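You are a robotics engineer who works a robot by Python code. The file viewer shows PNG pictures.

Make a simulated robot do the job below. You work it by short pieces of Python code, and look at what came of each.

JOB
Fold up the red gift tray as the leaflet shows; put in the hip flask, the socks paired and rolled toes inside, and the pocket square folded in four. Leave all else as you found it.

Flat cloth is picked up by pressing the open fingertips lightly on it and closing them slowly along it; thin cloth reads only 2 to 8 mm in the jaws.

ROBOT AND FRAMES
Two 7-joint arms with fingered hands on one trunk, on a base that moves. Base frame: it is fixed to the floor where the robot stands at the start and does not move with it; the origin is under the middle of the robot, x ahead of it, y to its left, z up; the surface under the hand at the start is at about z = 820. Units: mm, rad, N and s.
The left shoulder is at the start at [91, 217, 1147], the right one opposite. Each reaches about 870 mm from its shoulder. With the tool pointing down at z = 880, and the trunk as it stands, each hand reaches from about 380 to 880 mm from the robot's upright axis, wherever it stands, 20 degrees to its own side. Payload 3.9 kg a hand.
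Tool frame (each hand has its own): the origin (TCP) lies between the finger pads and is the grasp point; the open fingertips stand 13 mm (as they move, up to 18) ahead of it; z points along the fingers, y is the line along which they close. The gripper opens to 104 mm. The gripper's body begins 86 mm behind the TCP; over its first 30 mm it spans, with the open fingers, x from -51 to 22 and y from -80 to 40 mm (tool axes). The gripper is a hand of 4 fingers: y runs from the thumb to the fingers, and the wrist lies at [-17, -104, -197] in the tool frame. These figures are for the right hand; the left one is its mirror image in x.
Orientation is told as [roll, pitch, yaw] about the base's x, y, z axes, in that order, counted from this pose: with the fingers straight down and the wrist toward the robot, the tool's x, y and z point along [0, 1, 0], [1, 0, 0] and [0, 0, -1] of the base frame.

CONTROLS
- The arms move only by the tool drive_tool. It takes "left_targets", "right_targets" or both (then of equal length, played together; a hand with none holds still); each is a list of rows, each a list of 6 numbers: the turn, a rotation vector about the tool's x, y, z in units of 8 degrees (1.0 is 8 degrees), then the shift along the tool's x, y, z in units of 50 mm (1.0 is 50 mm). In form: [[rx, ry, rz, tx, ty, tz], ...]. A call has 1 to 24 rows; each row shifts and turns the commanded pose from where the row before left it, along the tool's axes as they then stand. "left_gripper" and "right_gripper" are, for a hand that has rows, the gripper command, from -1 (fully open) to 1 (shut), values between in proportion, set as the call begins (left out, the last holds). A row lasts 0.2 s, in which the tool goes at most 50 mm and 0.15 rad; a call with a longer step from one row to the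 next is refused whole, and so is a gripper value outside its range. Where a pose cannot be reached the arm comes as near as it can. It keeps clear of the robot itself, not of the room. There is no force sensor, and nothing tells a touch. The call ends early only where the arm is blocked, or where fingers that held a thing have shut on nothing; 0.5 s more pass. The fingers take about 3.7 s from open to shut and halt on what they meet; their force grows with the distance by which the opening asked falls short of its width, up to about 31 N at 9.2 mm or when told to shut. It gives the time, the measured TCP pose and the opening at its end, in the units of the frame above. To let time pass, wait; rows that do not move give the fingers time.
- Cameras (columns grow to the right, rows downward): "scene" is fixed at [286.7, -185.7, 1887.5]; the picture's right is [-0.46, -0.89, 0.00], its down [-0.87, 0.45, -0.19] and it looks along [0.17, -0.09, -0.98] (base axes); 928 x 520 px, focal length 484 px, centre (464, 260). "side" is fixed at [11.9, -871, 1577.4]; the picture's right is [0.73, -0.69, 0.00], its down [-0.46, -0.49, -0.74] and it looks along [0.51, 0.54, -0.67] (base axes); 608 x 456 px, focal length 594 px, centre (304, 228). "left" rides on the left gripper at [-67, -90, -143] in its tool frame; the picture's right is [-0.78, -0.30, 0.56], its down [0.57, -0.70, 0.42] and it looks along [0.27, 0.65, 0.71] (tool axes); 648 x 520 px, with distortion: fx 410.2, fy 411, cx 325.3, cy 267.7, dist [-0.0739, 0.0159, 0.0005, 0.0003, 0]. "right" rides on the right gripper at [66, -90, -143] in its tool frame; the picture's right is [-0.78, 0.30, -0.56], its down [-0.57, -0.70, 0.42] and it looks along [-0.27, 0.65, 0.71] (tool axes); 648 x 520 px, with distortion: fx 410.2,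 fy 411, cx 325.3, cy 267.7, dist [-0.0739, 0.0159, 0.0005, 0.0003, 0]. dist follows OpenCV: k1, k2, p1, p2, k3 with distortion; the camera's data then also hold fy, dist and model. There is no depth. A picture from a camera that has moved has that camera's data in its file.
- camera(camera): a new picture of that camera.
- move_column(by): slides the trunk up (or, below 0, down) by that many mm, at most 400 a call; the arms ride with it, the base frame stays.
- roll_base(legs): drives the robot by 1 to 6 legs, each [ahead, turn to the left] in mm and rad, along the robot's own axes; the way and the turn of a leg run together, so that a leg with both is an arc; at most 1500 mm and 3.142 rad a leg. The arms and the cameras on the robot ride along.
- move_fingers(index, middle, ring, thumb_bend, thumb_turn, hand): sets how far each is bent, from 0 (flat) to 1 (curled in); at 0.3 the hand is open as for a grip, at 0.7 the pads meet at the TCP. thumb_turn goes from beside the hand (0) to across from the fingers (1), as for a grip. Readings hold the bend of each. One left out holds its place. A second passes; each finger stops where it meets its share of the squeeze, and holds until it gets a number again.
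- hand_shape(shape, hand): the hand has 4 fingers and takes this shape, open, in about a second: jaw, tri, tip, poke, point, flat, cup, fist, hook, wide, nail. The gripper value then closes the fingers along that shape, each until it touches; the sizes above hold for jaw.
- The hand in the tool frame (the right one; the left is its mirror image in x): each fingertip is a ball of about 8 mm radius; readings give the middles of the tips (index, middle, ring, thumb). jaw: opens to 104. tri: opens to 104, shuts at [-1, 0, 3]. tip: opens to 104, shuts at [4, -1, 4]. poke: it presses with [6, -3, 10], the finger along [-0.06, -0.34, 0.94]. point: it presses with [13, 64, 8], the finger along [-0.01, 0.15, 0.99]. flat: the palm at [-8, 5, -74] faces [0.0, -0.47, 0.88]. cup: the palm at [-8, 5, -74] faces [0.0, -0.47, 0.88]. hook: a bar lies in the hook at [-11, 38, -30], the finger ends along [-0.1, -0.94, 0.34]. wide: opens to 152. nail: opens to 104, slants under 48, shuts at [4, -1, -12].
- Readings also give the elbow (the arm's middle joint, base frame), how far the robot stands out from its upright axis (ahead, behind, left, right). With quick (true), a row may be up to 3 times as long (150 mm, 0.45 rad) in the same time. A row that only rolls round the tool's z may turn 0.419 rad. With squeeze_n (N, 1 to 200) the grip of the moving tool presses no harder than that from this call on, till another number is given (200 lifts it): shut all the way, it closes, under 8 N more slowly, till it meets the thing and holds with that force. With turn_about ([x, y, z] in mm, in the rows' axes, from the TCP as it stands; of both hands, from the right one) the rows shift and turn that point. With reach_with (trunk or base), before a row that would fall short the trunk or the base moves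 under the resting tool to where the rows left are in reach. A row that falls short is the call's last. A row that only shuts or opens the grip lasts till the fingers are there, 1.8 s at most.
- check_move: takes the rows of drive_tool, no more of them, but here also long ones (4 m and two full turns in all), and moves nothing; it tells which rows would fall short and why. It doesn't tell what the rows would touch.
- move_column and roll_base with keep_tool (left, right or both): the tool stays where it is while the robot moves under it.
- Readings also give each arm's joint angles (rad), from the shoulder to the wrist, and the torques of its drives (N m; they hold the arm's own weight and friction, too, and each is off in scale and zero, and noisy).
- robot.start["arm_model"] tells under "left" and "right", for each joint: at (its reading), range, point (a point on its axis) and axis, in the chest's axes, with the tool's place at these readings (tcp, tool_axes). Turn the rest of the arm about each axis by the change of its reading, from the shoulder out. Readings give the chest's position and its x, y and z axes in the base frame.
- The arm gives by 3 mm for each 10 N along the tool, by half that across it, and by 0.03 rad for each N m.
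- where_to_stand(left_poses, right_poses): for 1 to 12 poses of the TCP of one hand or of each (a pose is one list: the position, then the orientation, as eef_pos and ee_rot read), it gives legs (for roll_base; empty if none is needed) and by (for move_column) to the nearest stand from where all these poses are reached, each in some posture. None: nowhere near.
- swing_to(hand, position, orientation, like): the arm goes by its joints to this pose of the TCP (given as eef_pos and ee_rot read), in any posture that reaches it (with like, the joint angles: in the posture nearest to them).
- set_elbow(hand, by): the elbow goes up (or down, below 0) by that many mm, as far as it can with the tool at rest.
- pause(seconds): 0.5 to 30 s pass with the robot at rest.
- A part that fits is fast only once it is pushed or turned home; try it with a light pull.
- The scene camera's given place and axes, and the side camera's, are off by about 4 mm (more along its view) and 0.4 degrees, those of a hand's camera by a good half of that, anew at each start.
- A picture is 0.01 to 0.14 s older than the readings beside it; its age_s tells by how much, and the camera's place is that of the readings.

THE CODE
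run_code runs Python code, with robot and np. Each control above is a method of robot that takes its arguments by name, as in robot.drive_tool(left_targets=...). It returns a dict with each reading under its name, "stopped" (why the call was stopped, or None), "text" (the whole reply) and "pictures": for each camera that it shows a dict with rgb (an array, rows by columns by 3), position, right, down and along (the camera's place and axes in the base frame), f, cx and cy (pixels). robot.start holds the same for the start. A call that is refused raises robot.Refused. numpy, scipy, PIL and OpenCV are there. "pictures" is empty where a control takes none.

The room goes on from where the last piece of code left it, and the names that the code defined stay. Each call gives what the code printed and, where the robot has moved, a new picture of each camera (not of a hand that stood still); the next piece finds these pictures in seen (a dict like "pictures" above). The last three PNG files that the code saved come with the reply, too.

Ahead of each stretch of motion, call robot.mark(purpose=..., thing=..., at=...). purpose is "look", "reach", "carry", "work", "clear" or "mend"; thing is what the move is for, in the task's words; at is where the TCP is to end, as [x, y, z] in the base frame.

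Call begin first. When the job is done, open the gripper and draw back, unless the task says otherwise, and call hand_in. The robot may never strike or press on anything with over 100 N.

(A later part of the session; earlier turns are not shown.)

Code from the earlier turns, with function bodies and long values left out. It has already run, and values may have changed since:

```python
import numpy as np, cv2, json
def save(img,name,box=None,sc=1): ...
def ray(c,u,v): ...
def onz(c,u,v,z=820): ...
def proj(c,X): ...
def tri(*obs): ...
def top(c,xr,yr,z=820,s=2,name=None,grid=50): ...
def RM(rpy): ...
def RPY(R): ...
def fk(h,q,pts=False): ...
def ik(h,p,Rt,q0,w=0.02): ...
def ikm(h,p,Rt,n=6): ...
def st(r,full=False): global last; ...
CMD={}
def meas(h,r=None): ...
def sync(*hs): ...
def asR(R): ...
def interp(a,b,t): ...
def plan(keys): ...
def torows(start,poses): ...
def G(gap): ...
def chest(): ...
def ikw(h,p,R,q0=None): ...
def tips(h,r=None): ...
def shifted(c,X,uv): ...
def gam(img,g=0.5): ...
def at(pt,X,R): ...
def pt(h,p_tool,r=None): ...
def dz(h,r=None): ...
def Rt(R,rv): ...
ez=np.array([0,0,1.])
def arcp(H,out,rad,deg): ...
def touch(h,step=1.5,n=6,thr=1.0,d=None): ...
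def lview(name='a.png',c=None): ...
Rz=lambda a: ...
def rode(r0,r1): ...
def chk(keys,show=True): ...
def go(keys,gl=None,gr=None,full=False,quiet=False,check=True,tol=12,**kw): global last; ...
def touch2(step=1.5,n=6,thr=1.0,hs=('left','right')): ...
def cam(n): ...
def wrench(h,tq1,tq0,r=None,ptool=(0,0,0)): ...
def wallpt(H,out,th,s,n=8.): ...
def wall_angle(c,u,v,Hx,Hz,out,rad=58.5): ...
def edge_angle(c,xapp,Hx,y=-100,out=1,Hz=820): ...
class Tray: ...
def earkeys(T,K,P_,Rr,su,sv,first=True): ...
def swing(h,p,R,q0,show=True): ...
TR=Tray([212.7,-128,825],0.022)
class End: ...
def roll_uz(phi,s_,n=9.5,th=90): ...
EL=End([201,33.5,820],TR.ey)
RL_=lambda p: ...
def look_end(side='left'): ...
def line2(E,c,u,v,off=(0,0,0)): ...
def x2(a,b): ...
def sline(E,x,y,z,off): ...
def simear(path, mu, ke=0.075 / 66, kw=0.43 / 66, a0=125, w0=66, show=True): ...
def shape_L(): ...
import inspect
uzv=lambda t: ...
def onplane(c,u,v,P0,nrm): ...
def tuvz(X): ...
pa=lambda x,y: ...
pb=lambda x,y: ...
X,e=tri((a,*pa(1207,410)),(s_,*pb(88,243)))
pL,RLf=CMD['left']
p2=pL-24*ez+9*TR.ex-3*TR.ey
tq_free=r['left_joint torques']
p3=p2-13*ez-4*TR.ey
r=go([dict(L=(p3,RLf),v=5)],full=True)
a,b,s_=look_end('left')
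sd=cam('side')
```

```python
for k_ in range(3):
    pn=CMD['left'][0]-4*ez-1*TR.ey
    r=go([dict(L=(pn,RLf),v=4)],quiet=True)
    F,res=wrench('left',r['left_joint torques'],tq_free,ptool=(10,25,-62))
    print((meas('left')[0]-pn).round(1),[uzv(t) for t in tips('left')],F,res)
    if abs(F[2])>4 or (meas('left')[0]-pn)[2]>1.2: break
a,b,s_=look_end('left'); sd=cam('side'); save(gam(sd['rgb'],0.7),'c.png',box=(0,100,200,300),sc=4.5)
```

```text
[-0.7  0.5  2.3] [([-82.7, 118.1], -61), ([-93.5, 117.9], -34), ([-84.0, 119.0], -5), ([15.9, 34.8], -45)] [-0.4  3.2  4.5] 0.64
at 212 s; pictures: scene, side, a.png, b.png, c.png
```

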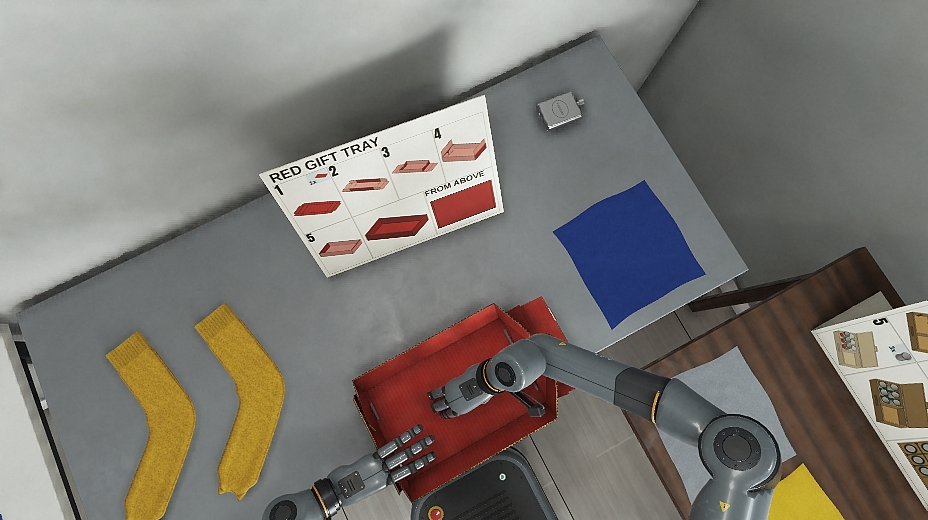

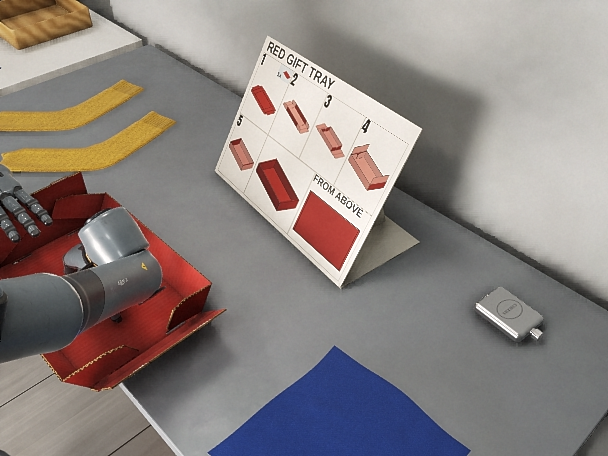

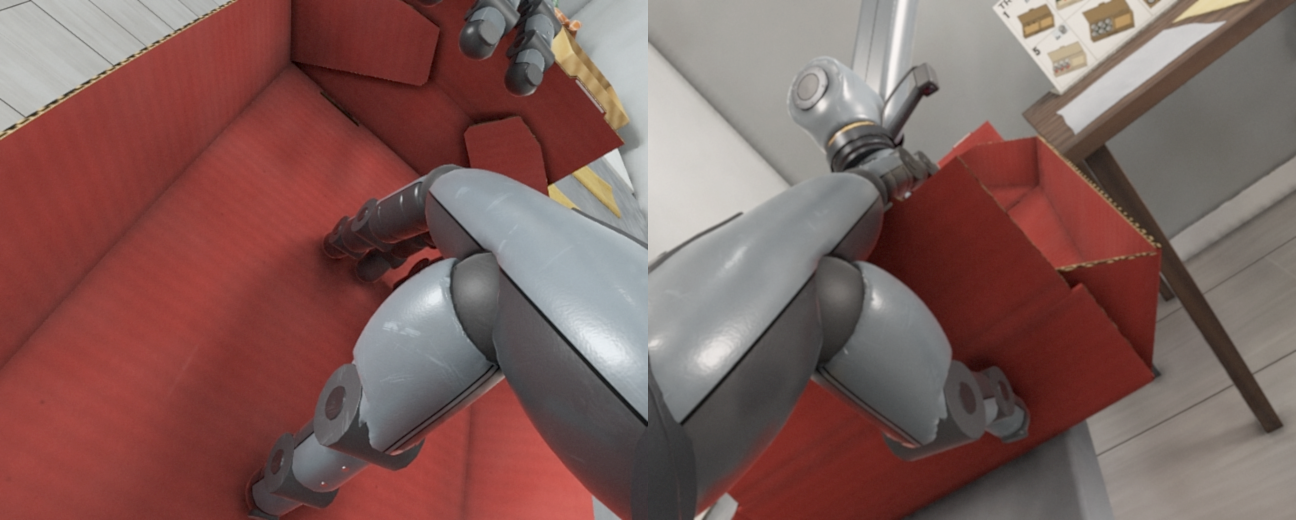

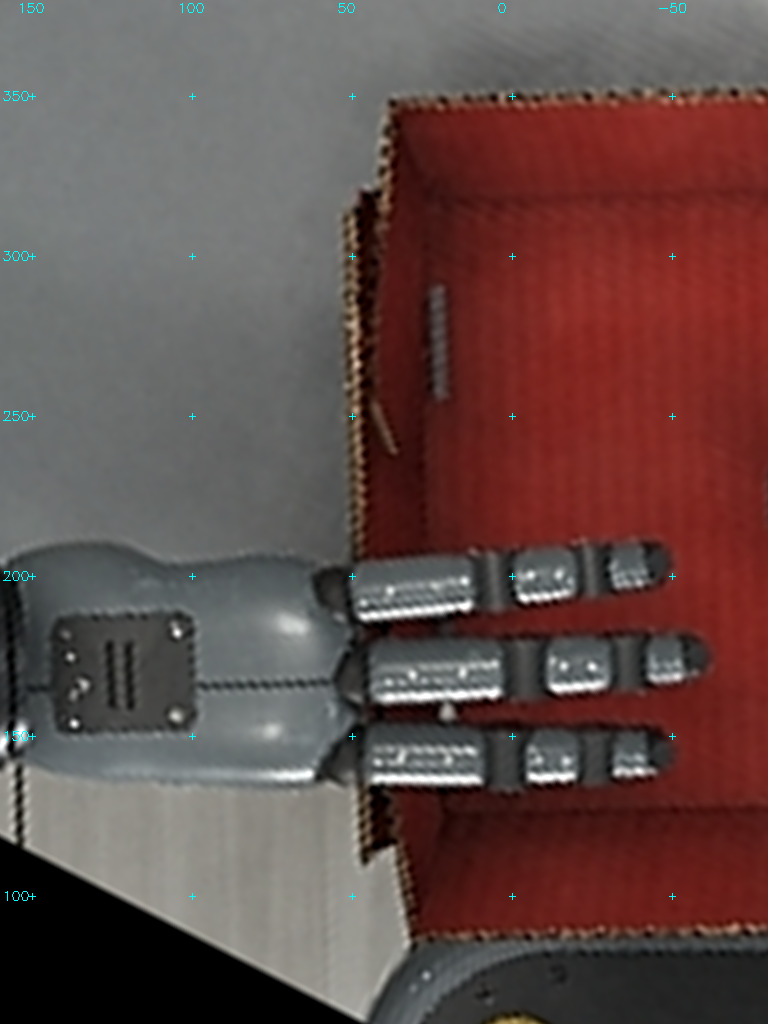

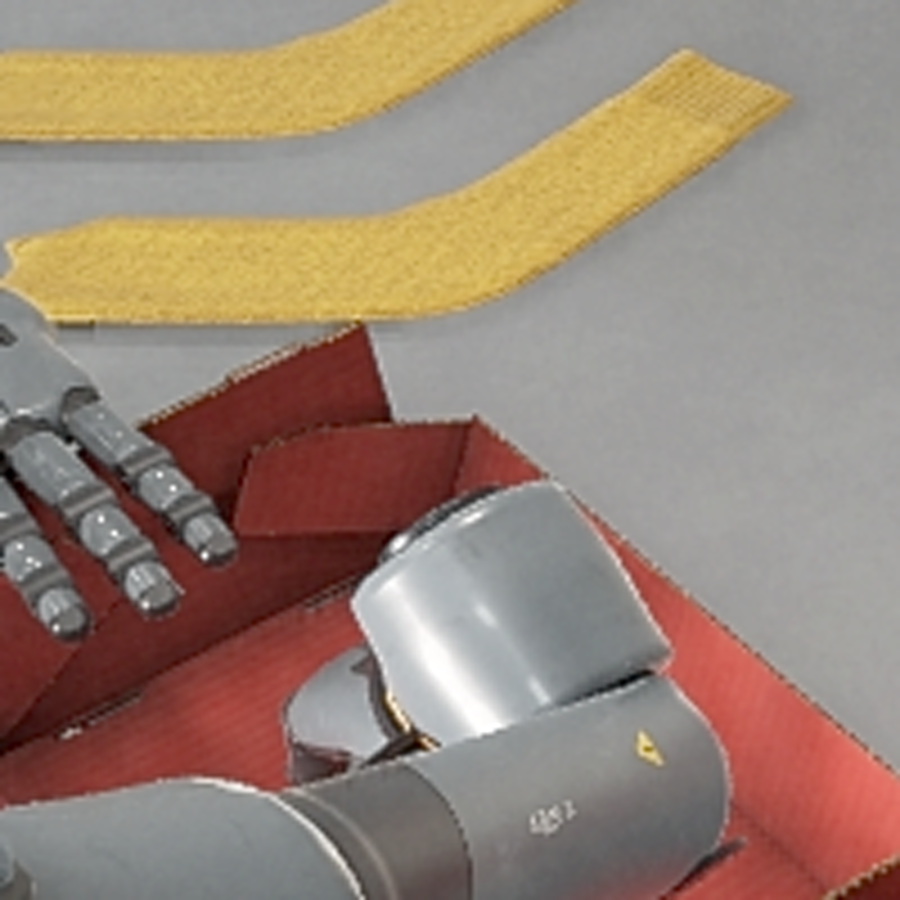

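```python
r=robot.move_fingers(hand='left',thumb_bend=0.15,thumb_turn=0.0); last=r
pR,RRh_=CMD['right']; pR2=pR-46*TR.ey
robot.mark(purpose='reach',thing='red gift tray floor',at=pR2.round(0).tolist())
r=go([dict(R=(pR+[0,0,20],None),v=20),dict(R=(pR2+[0,0,20],None),v=16),dict(R=(pR2+[0,0,17],None),n=2),dict(R=(pR2+[0,0,4],None),v=7)],gr=G(66),tol=20,full=True)
st(r,True); print([uzv(t) for t in tips('left')], (meas('left')[0]-CMD['left'][0]).round(1))
a,b,s_=look_end('left'); sd=cam('side'); save(gam(sd['rgb'],0.7),'c.png',box=(0,100,200,300),sc=4.5)
```

```text
right [ 206.9 -197.4  838.3] [-0.004  0.002  1.595] err [1.9 0.6 6.3] [ 0.018 -0.004  0.002] gap 65.7 q [ 1.01  1.29 -1.61  1.6  -0.77  0.75  1.49]
    bend [0.45, 0.45, 0.44, 0.44, 0.99] tips [[9.9, 40.1, 4.2], [-11.9, 39.6, 3.1], [-32.6, 41.4, 0.4], [-0.2, -42.4, 3.3]] tq [6.53, 5.41, 3.18, -1.84, -0.69, -1.11, -0.16]
left [156.9  20.6 869.8] [-0.002 -0.505 -1.548] fingers gap 163.8 q [ 0.86  1.13 -1.58  1.84 -0.17  0.47  1.  ]
    bend [0.0, 0.0, 0.0, 0.0, 0.0] tips [[-16.9, 101.7, -34.4], [10.5, 104.5, -18.5], [39.9, 96.8, -24.0], [-106.9, -42.5, -87.2]] tq [13.79, 4.51, 6.02, 2.5, 0.0, 0.27, 0.35] elb [-17.0, 448.0, 1154.8]
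right [ 206.9 -197.4  838.3] [-0.004  0.002  1.595] jaw gap 65.7 q [ 1.01  1.29 -1.61  1.6  -0.77  0.75  1.49]
    bend [0.45, 0.45, 0.44, 0.44, 0.99] tips [[9.9, 40.1, 4.2], [-11.9, 39.6, 3.1], [-32.6, 41.4, 0.4], [-0.2, -42.4, 3.3]] tq [6.53, 5.41, 3.18, -1.84, -0.69, -1.11, -0.16] elb [-20.2, -465.0, 1207.9]
base [-262.3, -3.5, 0.004] chest [-266.3, -1.0, 1226.5] t 217.9
[([-84.3, 129.1], -61), ([-94.5, 116.5], -34), ([-85.0, 117.6], -4), ([67.4, 105.7], -151)] [-0.5 -0.7  0.6]
at 218 s; pictures: scene, right, left, side, a.png, b.png, c.png
```

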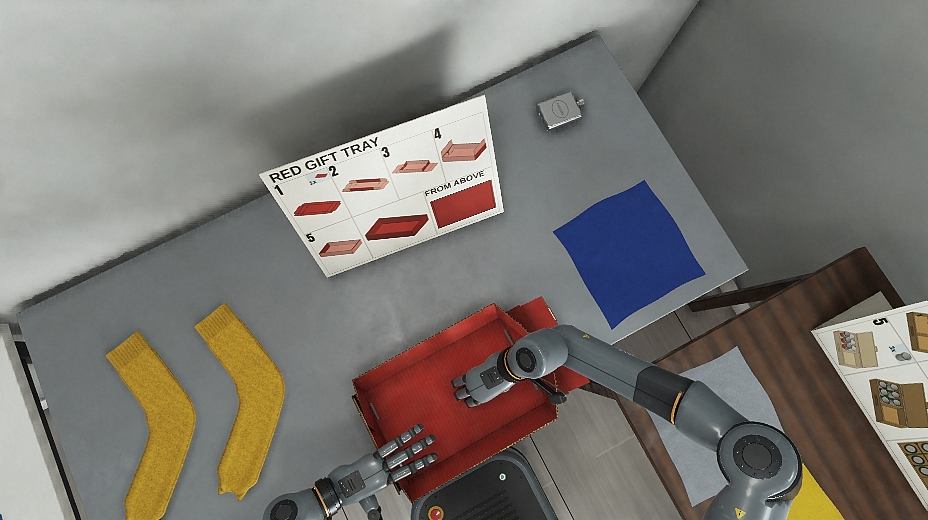

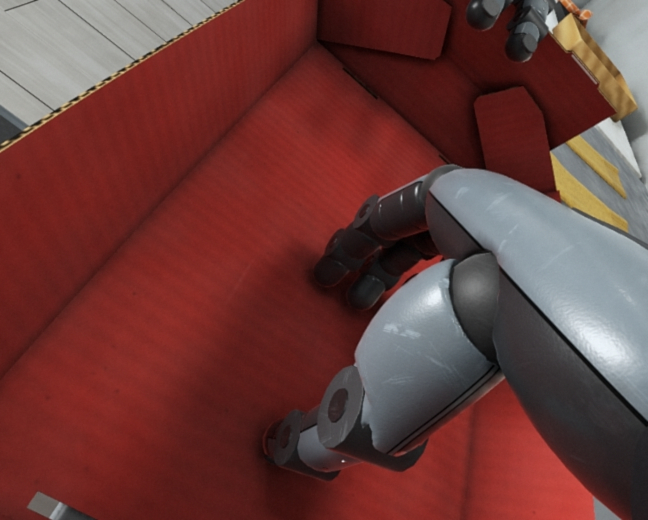

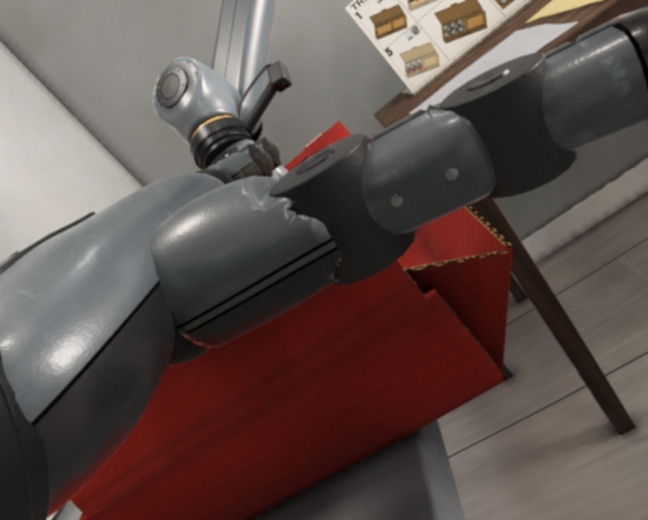

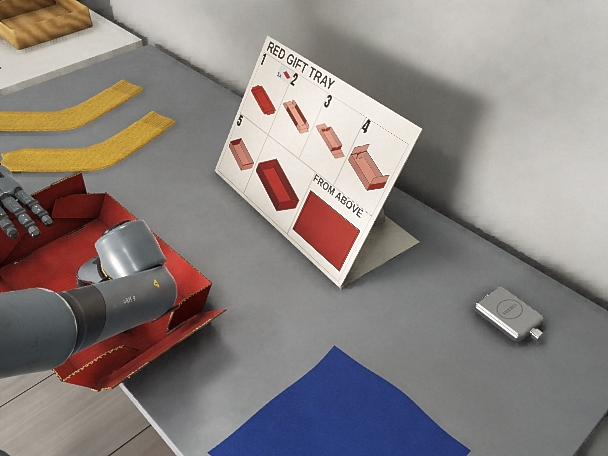

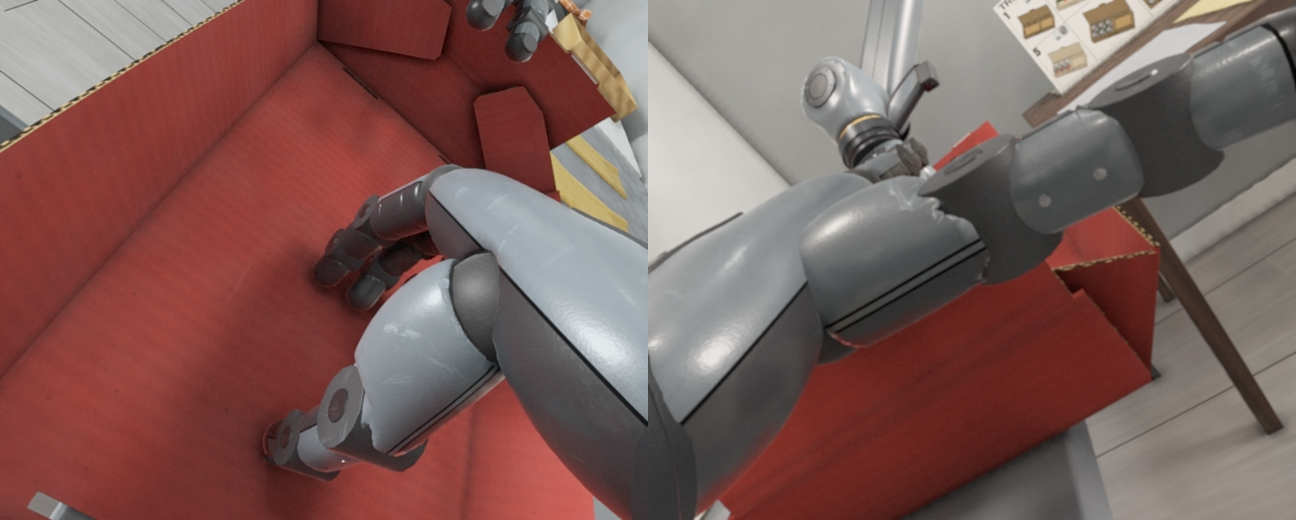

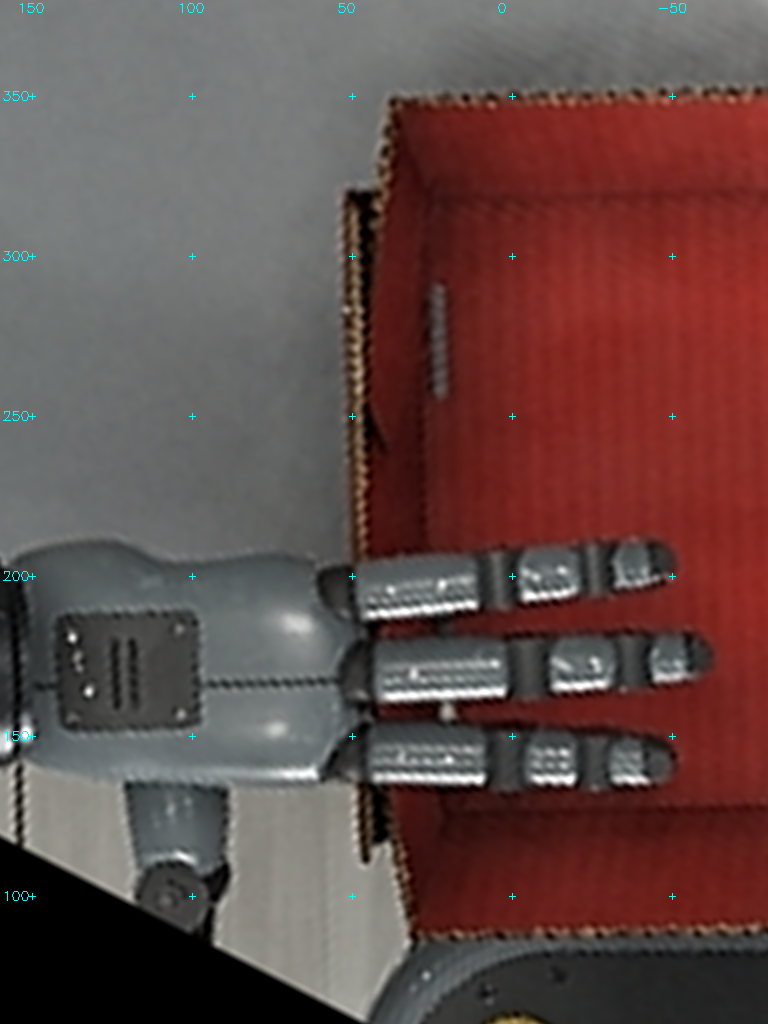

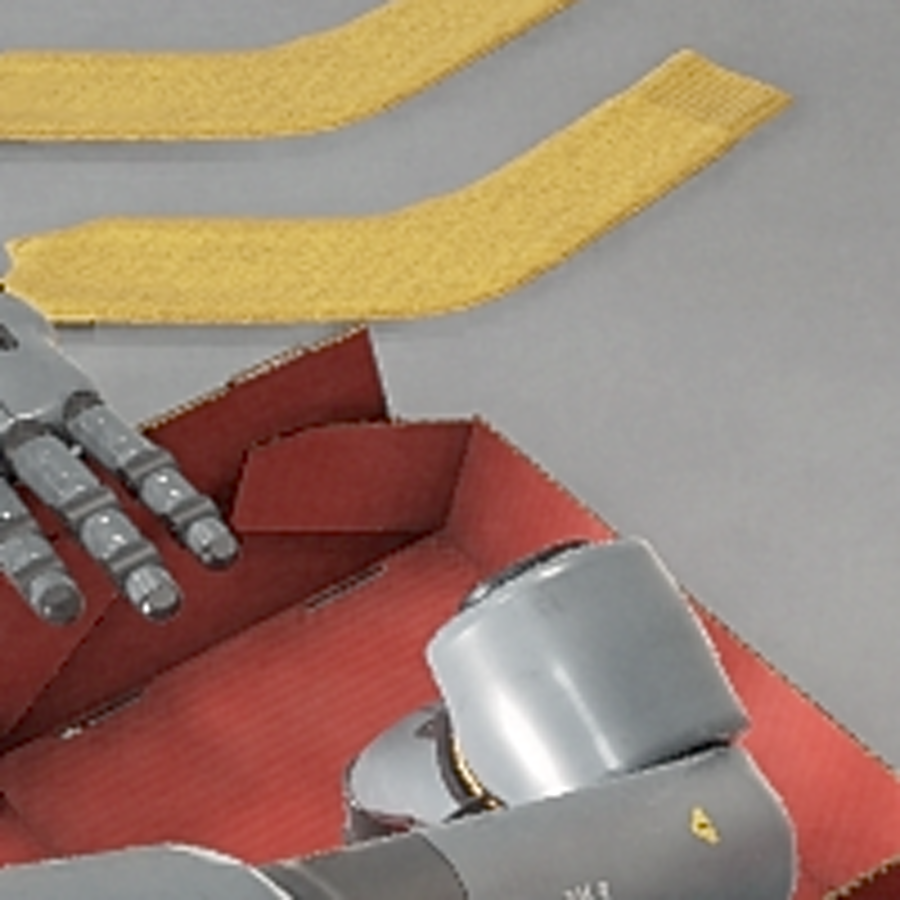

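```python
def Euz(th,ph):
    t=np.radians(th); a_=np.radians(90+ph); m=(t+a_)/2
    return 59*np.array([np.cos(t),np.sin(t)])+7*np.array([np.cos(m),np.sin(m)])+56*np.array([np.cos(a_),np.sin(a_)])+np.array([0,1.5*np.sin(np.radians(ph))])
pE0=CMD['left'][0].copy(); E0=Euz(79.5,14)
def Epose(th,ph): d=Euz(th,ph)-E0; return (pE0+d[0]*TR.ey+d[1]*ez,RLf)
robot.mark(purpose='work',thing='red gift tray, left inner wall',at=Epose(80,88)[0].round(0).tolist())
r=go([dict(L=Epose(80,ph),v=8) for ph in (22,30,38,46,54,60)],full=True,tol=20)
print([uzv(t) for t in tips('left')], wrench('left',r['left_joint torques'],tq_free,ptool=(10,25,-62)))
a,b,s_=look_end('left'); sd=cam('side'); save(gam(sd['rgb'],0.7),'c.png',box=(0,100,200,300),sc=4.5)
```

```text
left [157.2 -19.  845.4] [-0.003 -0.499 -1.548] err [-1.  -2.1  2.2] [ 0.001  0.003 -0.001] gap 159.4 q [ 0.85  0.99 -1.6   1.77 -0.17  0.4   1.  ]
    bend [0.08, 0.0, 0.0, 0.0, 0.0] tips [[-15.6, 86.2, -15.6], [10.5, 104.5, -18.5], [39.9, 96.8, -24.0], [-106.9, -42.5, -87.2]] tq [12.31, 5.52, 5.37, 1.45, -0.28, 0.07, 0.16]
[([-119.7, 80.4], -60), ([-134.5, 91.6], -34), ([-125.0, 92.7], -5), ([27.5, 81.9], -152)] (array([ 1.1, -2. ,  5.1]), 0.8)
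at 221 s; pictures: scene, left, side, a.png, b.png, c.png
```

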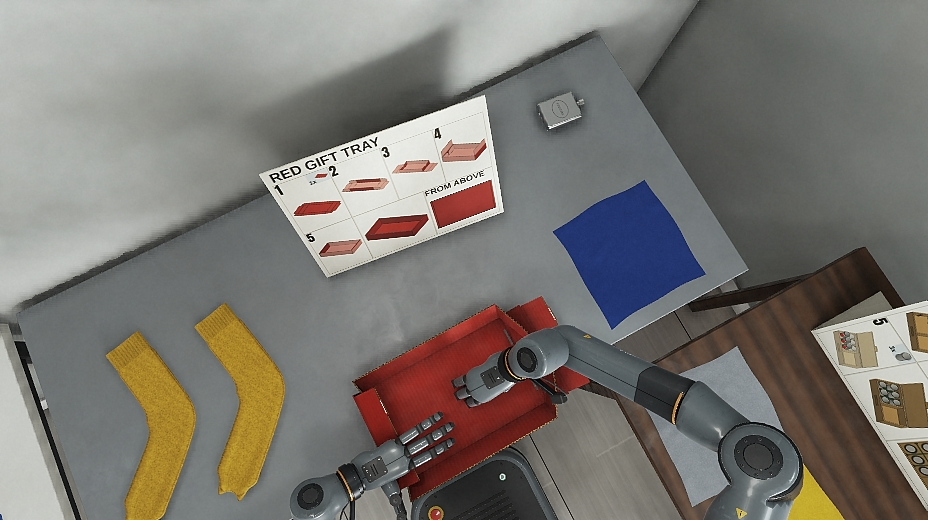

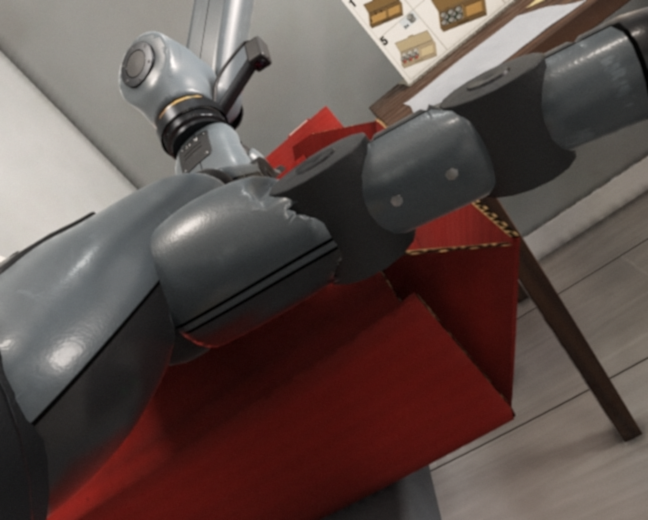

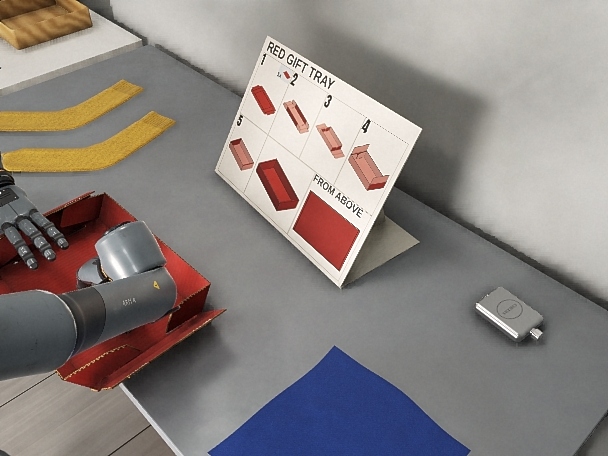

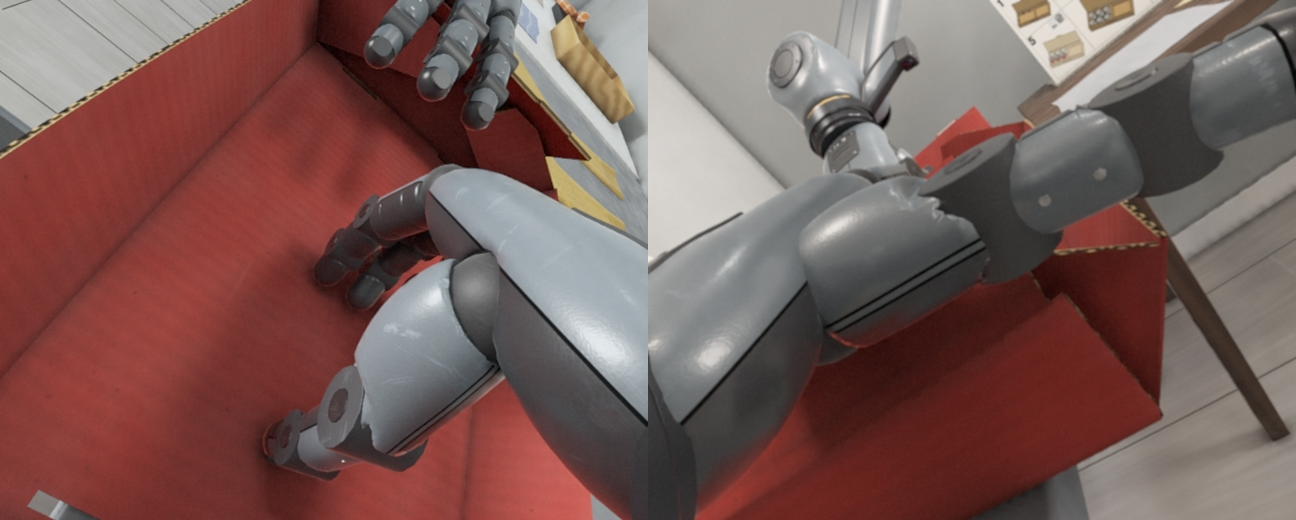

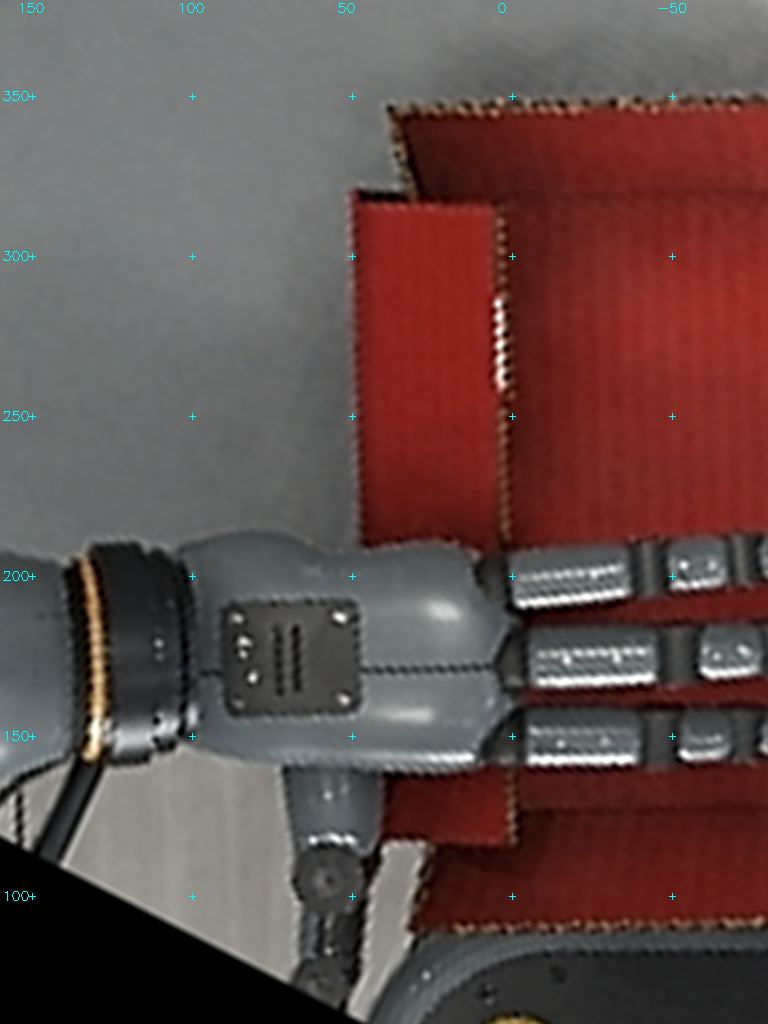

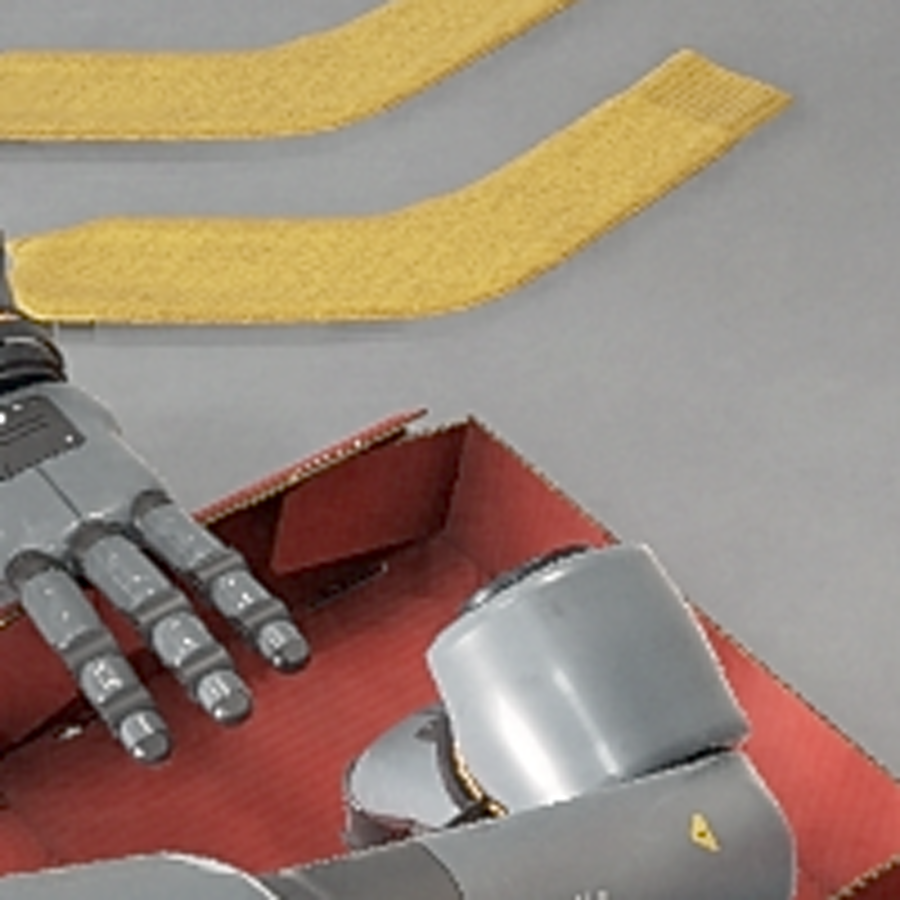

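```python
Ew=EL.P(*Euz(80,60)); pc,Rc=CMD['left']; vL=(pc-EL.H)@TR.ex
Ptool=Rc.T@(Ew+vL*TR.ex-pc); print(Ptool, vL)
def Epose2(th,ph,pit): return at(Ptool,EL.P(*Euz(th,ph),vL),RL_(pit))
ks=[dict(L=Epose2(80,ph,pit),v=12,w=0.05) for ph,pit in ((68,-0.42),(76,-0.33),(84,-0.24),(91,-0.16),(97,-0.09))]
r=go(ks,full=True,tol=20)
print([uzv(t) for t in tips('left')], wrench('left',r['left_joint torques'],tq_free,ptool=(10,25,-62)))
a,b,s_=look_end('left'); sd=cam('side'); save(gam(sd['rgb'],0.6),'c.png',box=(0,130,200,330),sc=4.5)
```

```text
[ 2.90717582e-15  2.65980173e+01 -6.58518131e+01] -43.90000000000001
left [ 1.565e+02 -6.000e-01  8.135e+02] [-0.002 -0.094 -1.553] err [-1.3 -3.6  3.6] [-0.004  0.002 -0.004] gap 163.2 q [ 1.36  0.88 -2.08  1.79 -0.26  0.18  1.38]
    bend [0.0, 0.0, 0.0, 0.0, 0.0] tips [[-16.7, 100.1, -28.4], [10.5, 104.5, -18.5], [39.9, 96.8, -24.0], [-106.9, -42.5, -87.2]] tq [14.31, 4.87, 2.88, -0.62, -0.28, -0.25, 0.1]
[([-130.1, 31.2], -62), ([-135.5, 21.7], -35), ([-127.4, 26.4], -6), ([17.8, 76.5], -152)] (array([-2.5, -2.6,  8.2]), 3.63)
at 223 s; pictures: scene, left, side, a.png, b.png, c.png
```

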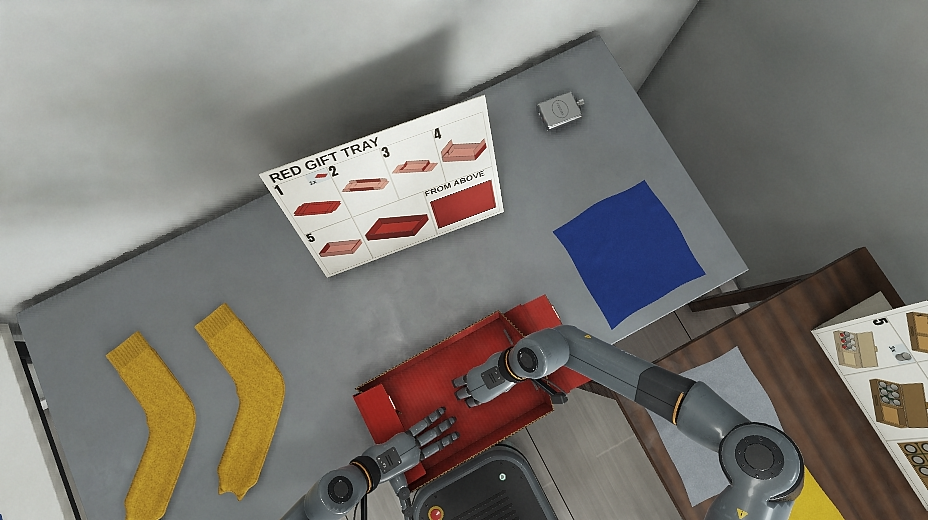

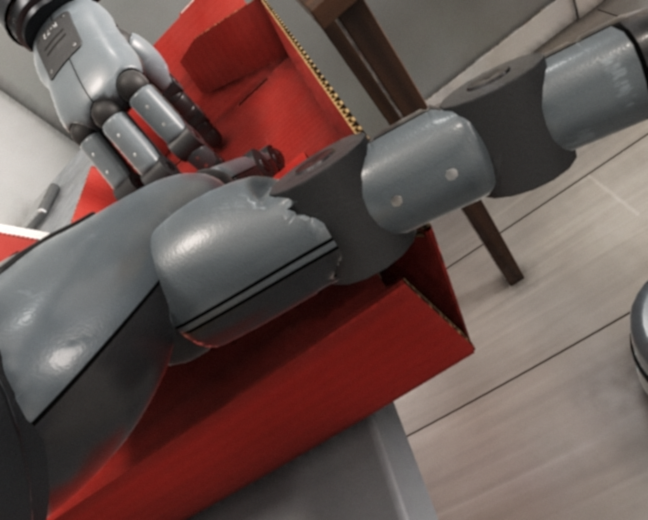

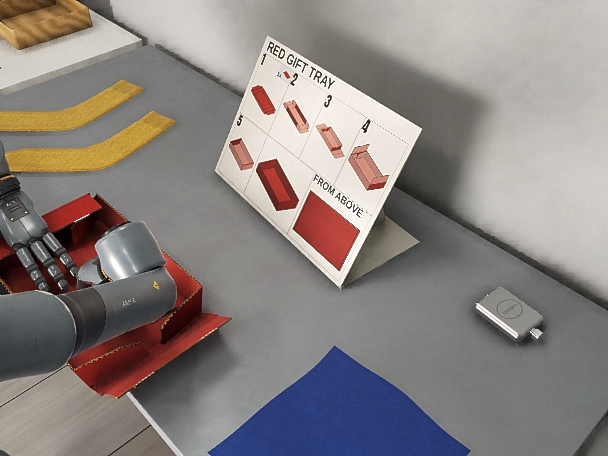

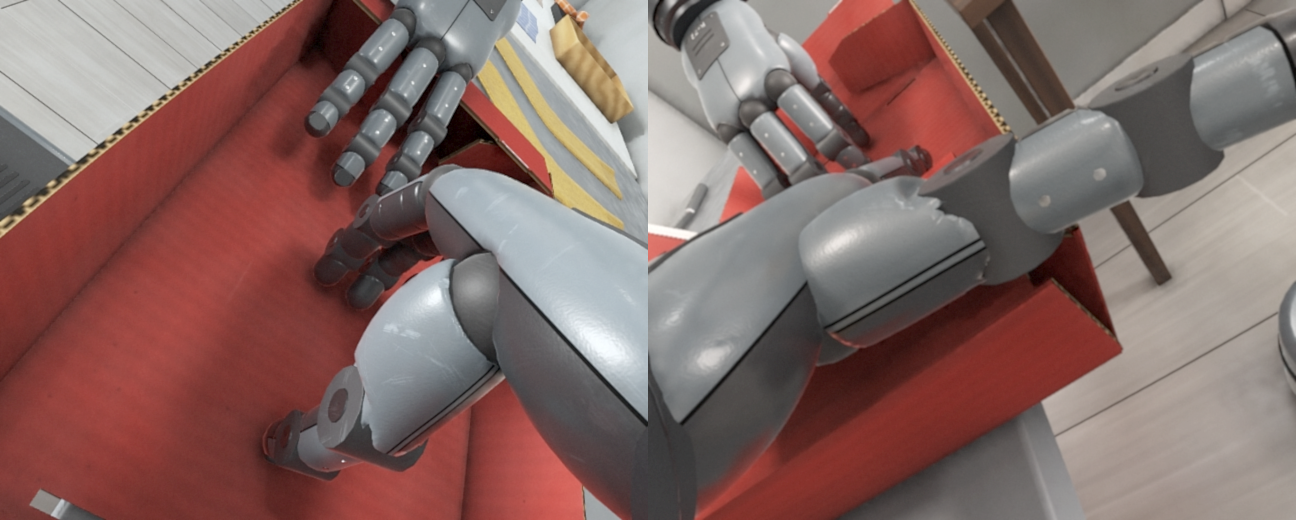

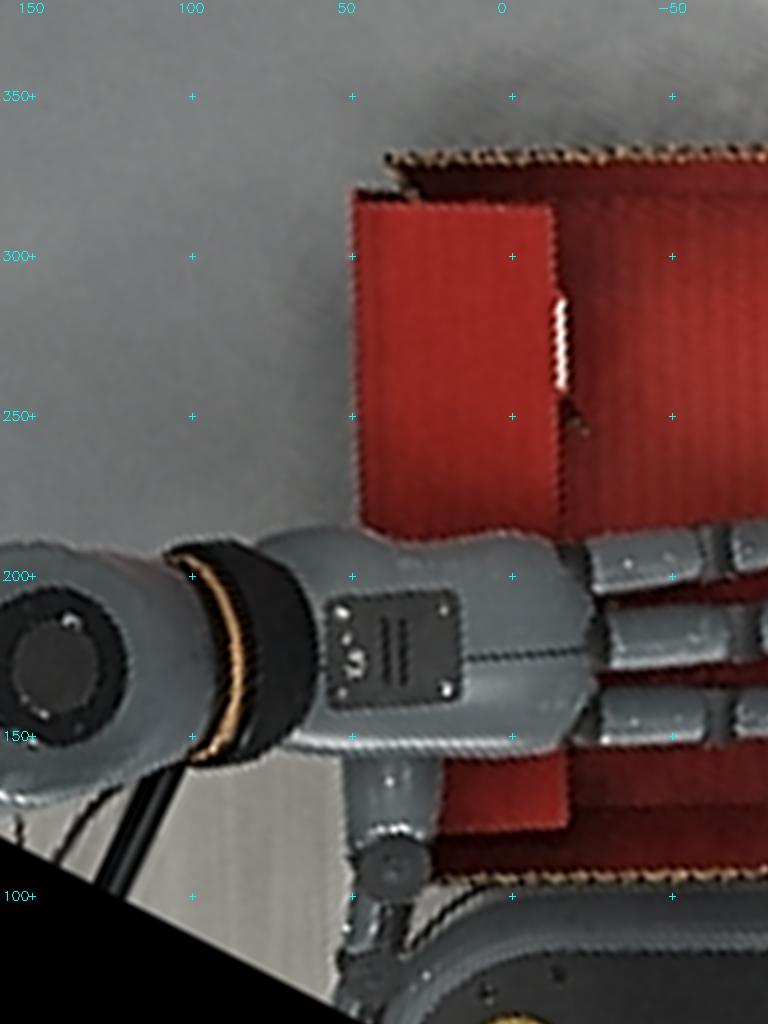

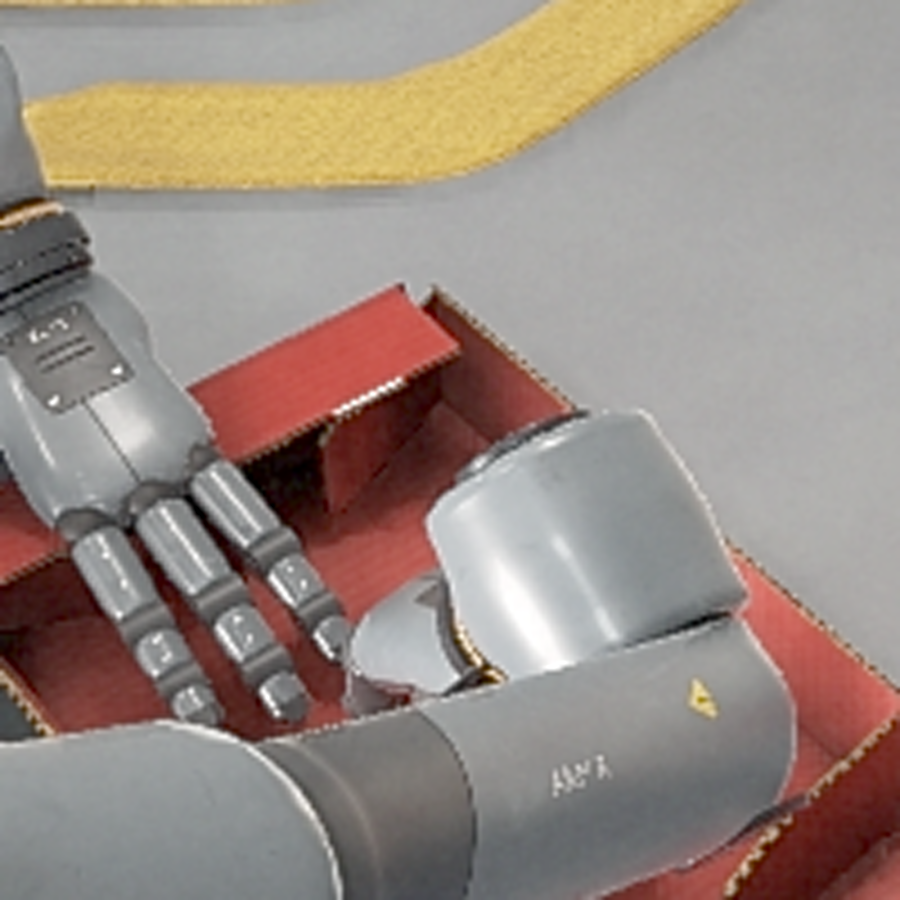

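```python
a=cam('right'); b=cam('left'); s_=cam('scene'); sd=cam('side')
save(gam(a['rgb'],0.5),'a.png',box=(270,0,600,240),sc=3.6)
save(gam(s_['rgb'],0.6),'b.png',box=(335,300,580,520),sc=4.6)
save(gam(sd['rgb'],0.55),'c.png',box=(0,170,250,410),sc=4.2)
st(last,True); print(CMD['left'][0],CMD['right'][0])
```

```text
left [ 1.565e+02 -6.000e-01  8.135e+02] [-0.002 -0.094 -1.553] fingers gap 163.2 q [ 1.36  0.88 -2.08  1.79 -0.26  0.18  1.38]
    bend [0.0, 0.0, 0.0, 0.0, 0.0] tips [[-16.7, 100.1, -28.4], [10.5, 104.5, -18.5], [39.9, 96.8, -24.0], [-106.9, -42.5, -87.2]] tq [14.31, 4.87, 2.88, -0.62, -0.28, -0.25, 0.1] elb [71.2, 370.0, 1218.0]
right [ 207.  -198.3  839.1] [-0.011 -0.002  1.594] jaw gap 66.4 q [ 1.01  1.29 -1.61  1.6  -0.77  0.75  1.48]
    bend [0.44, 0.45, 0.44, 0.44, 0.99] tips [[10.7, 41.0, 4.5], [-11.4, 39.9, 4.1], [-32.6, 41.4, 0.4], [-0.2, -42.4, 3.3]] tq [6.37, 5.18, 2.81, -0.86, -0.67, -0.77, 0.06] elb [-21.1, -466.1, 1209.0]
base [-262.3, -3.5, 0.004] chest [-267.2, -1.9, 1226.2] t 223.1
[157.76142154   2.95731558 809.86952959] [ 205.01191837 -197.98886845  832.        ]
at 223 s; pictures: a.png, b.png, c.png
```

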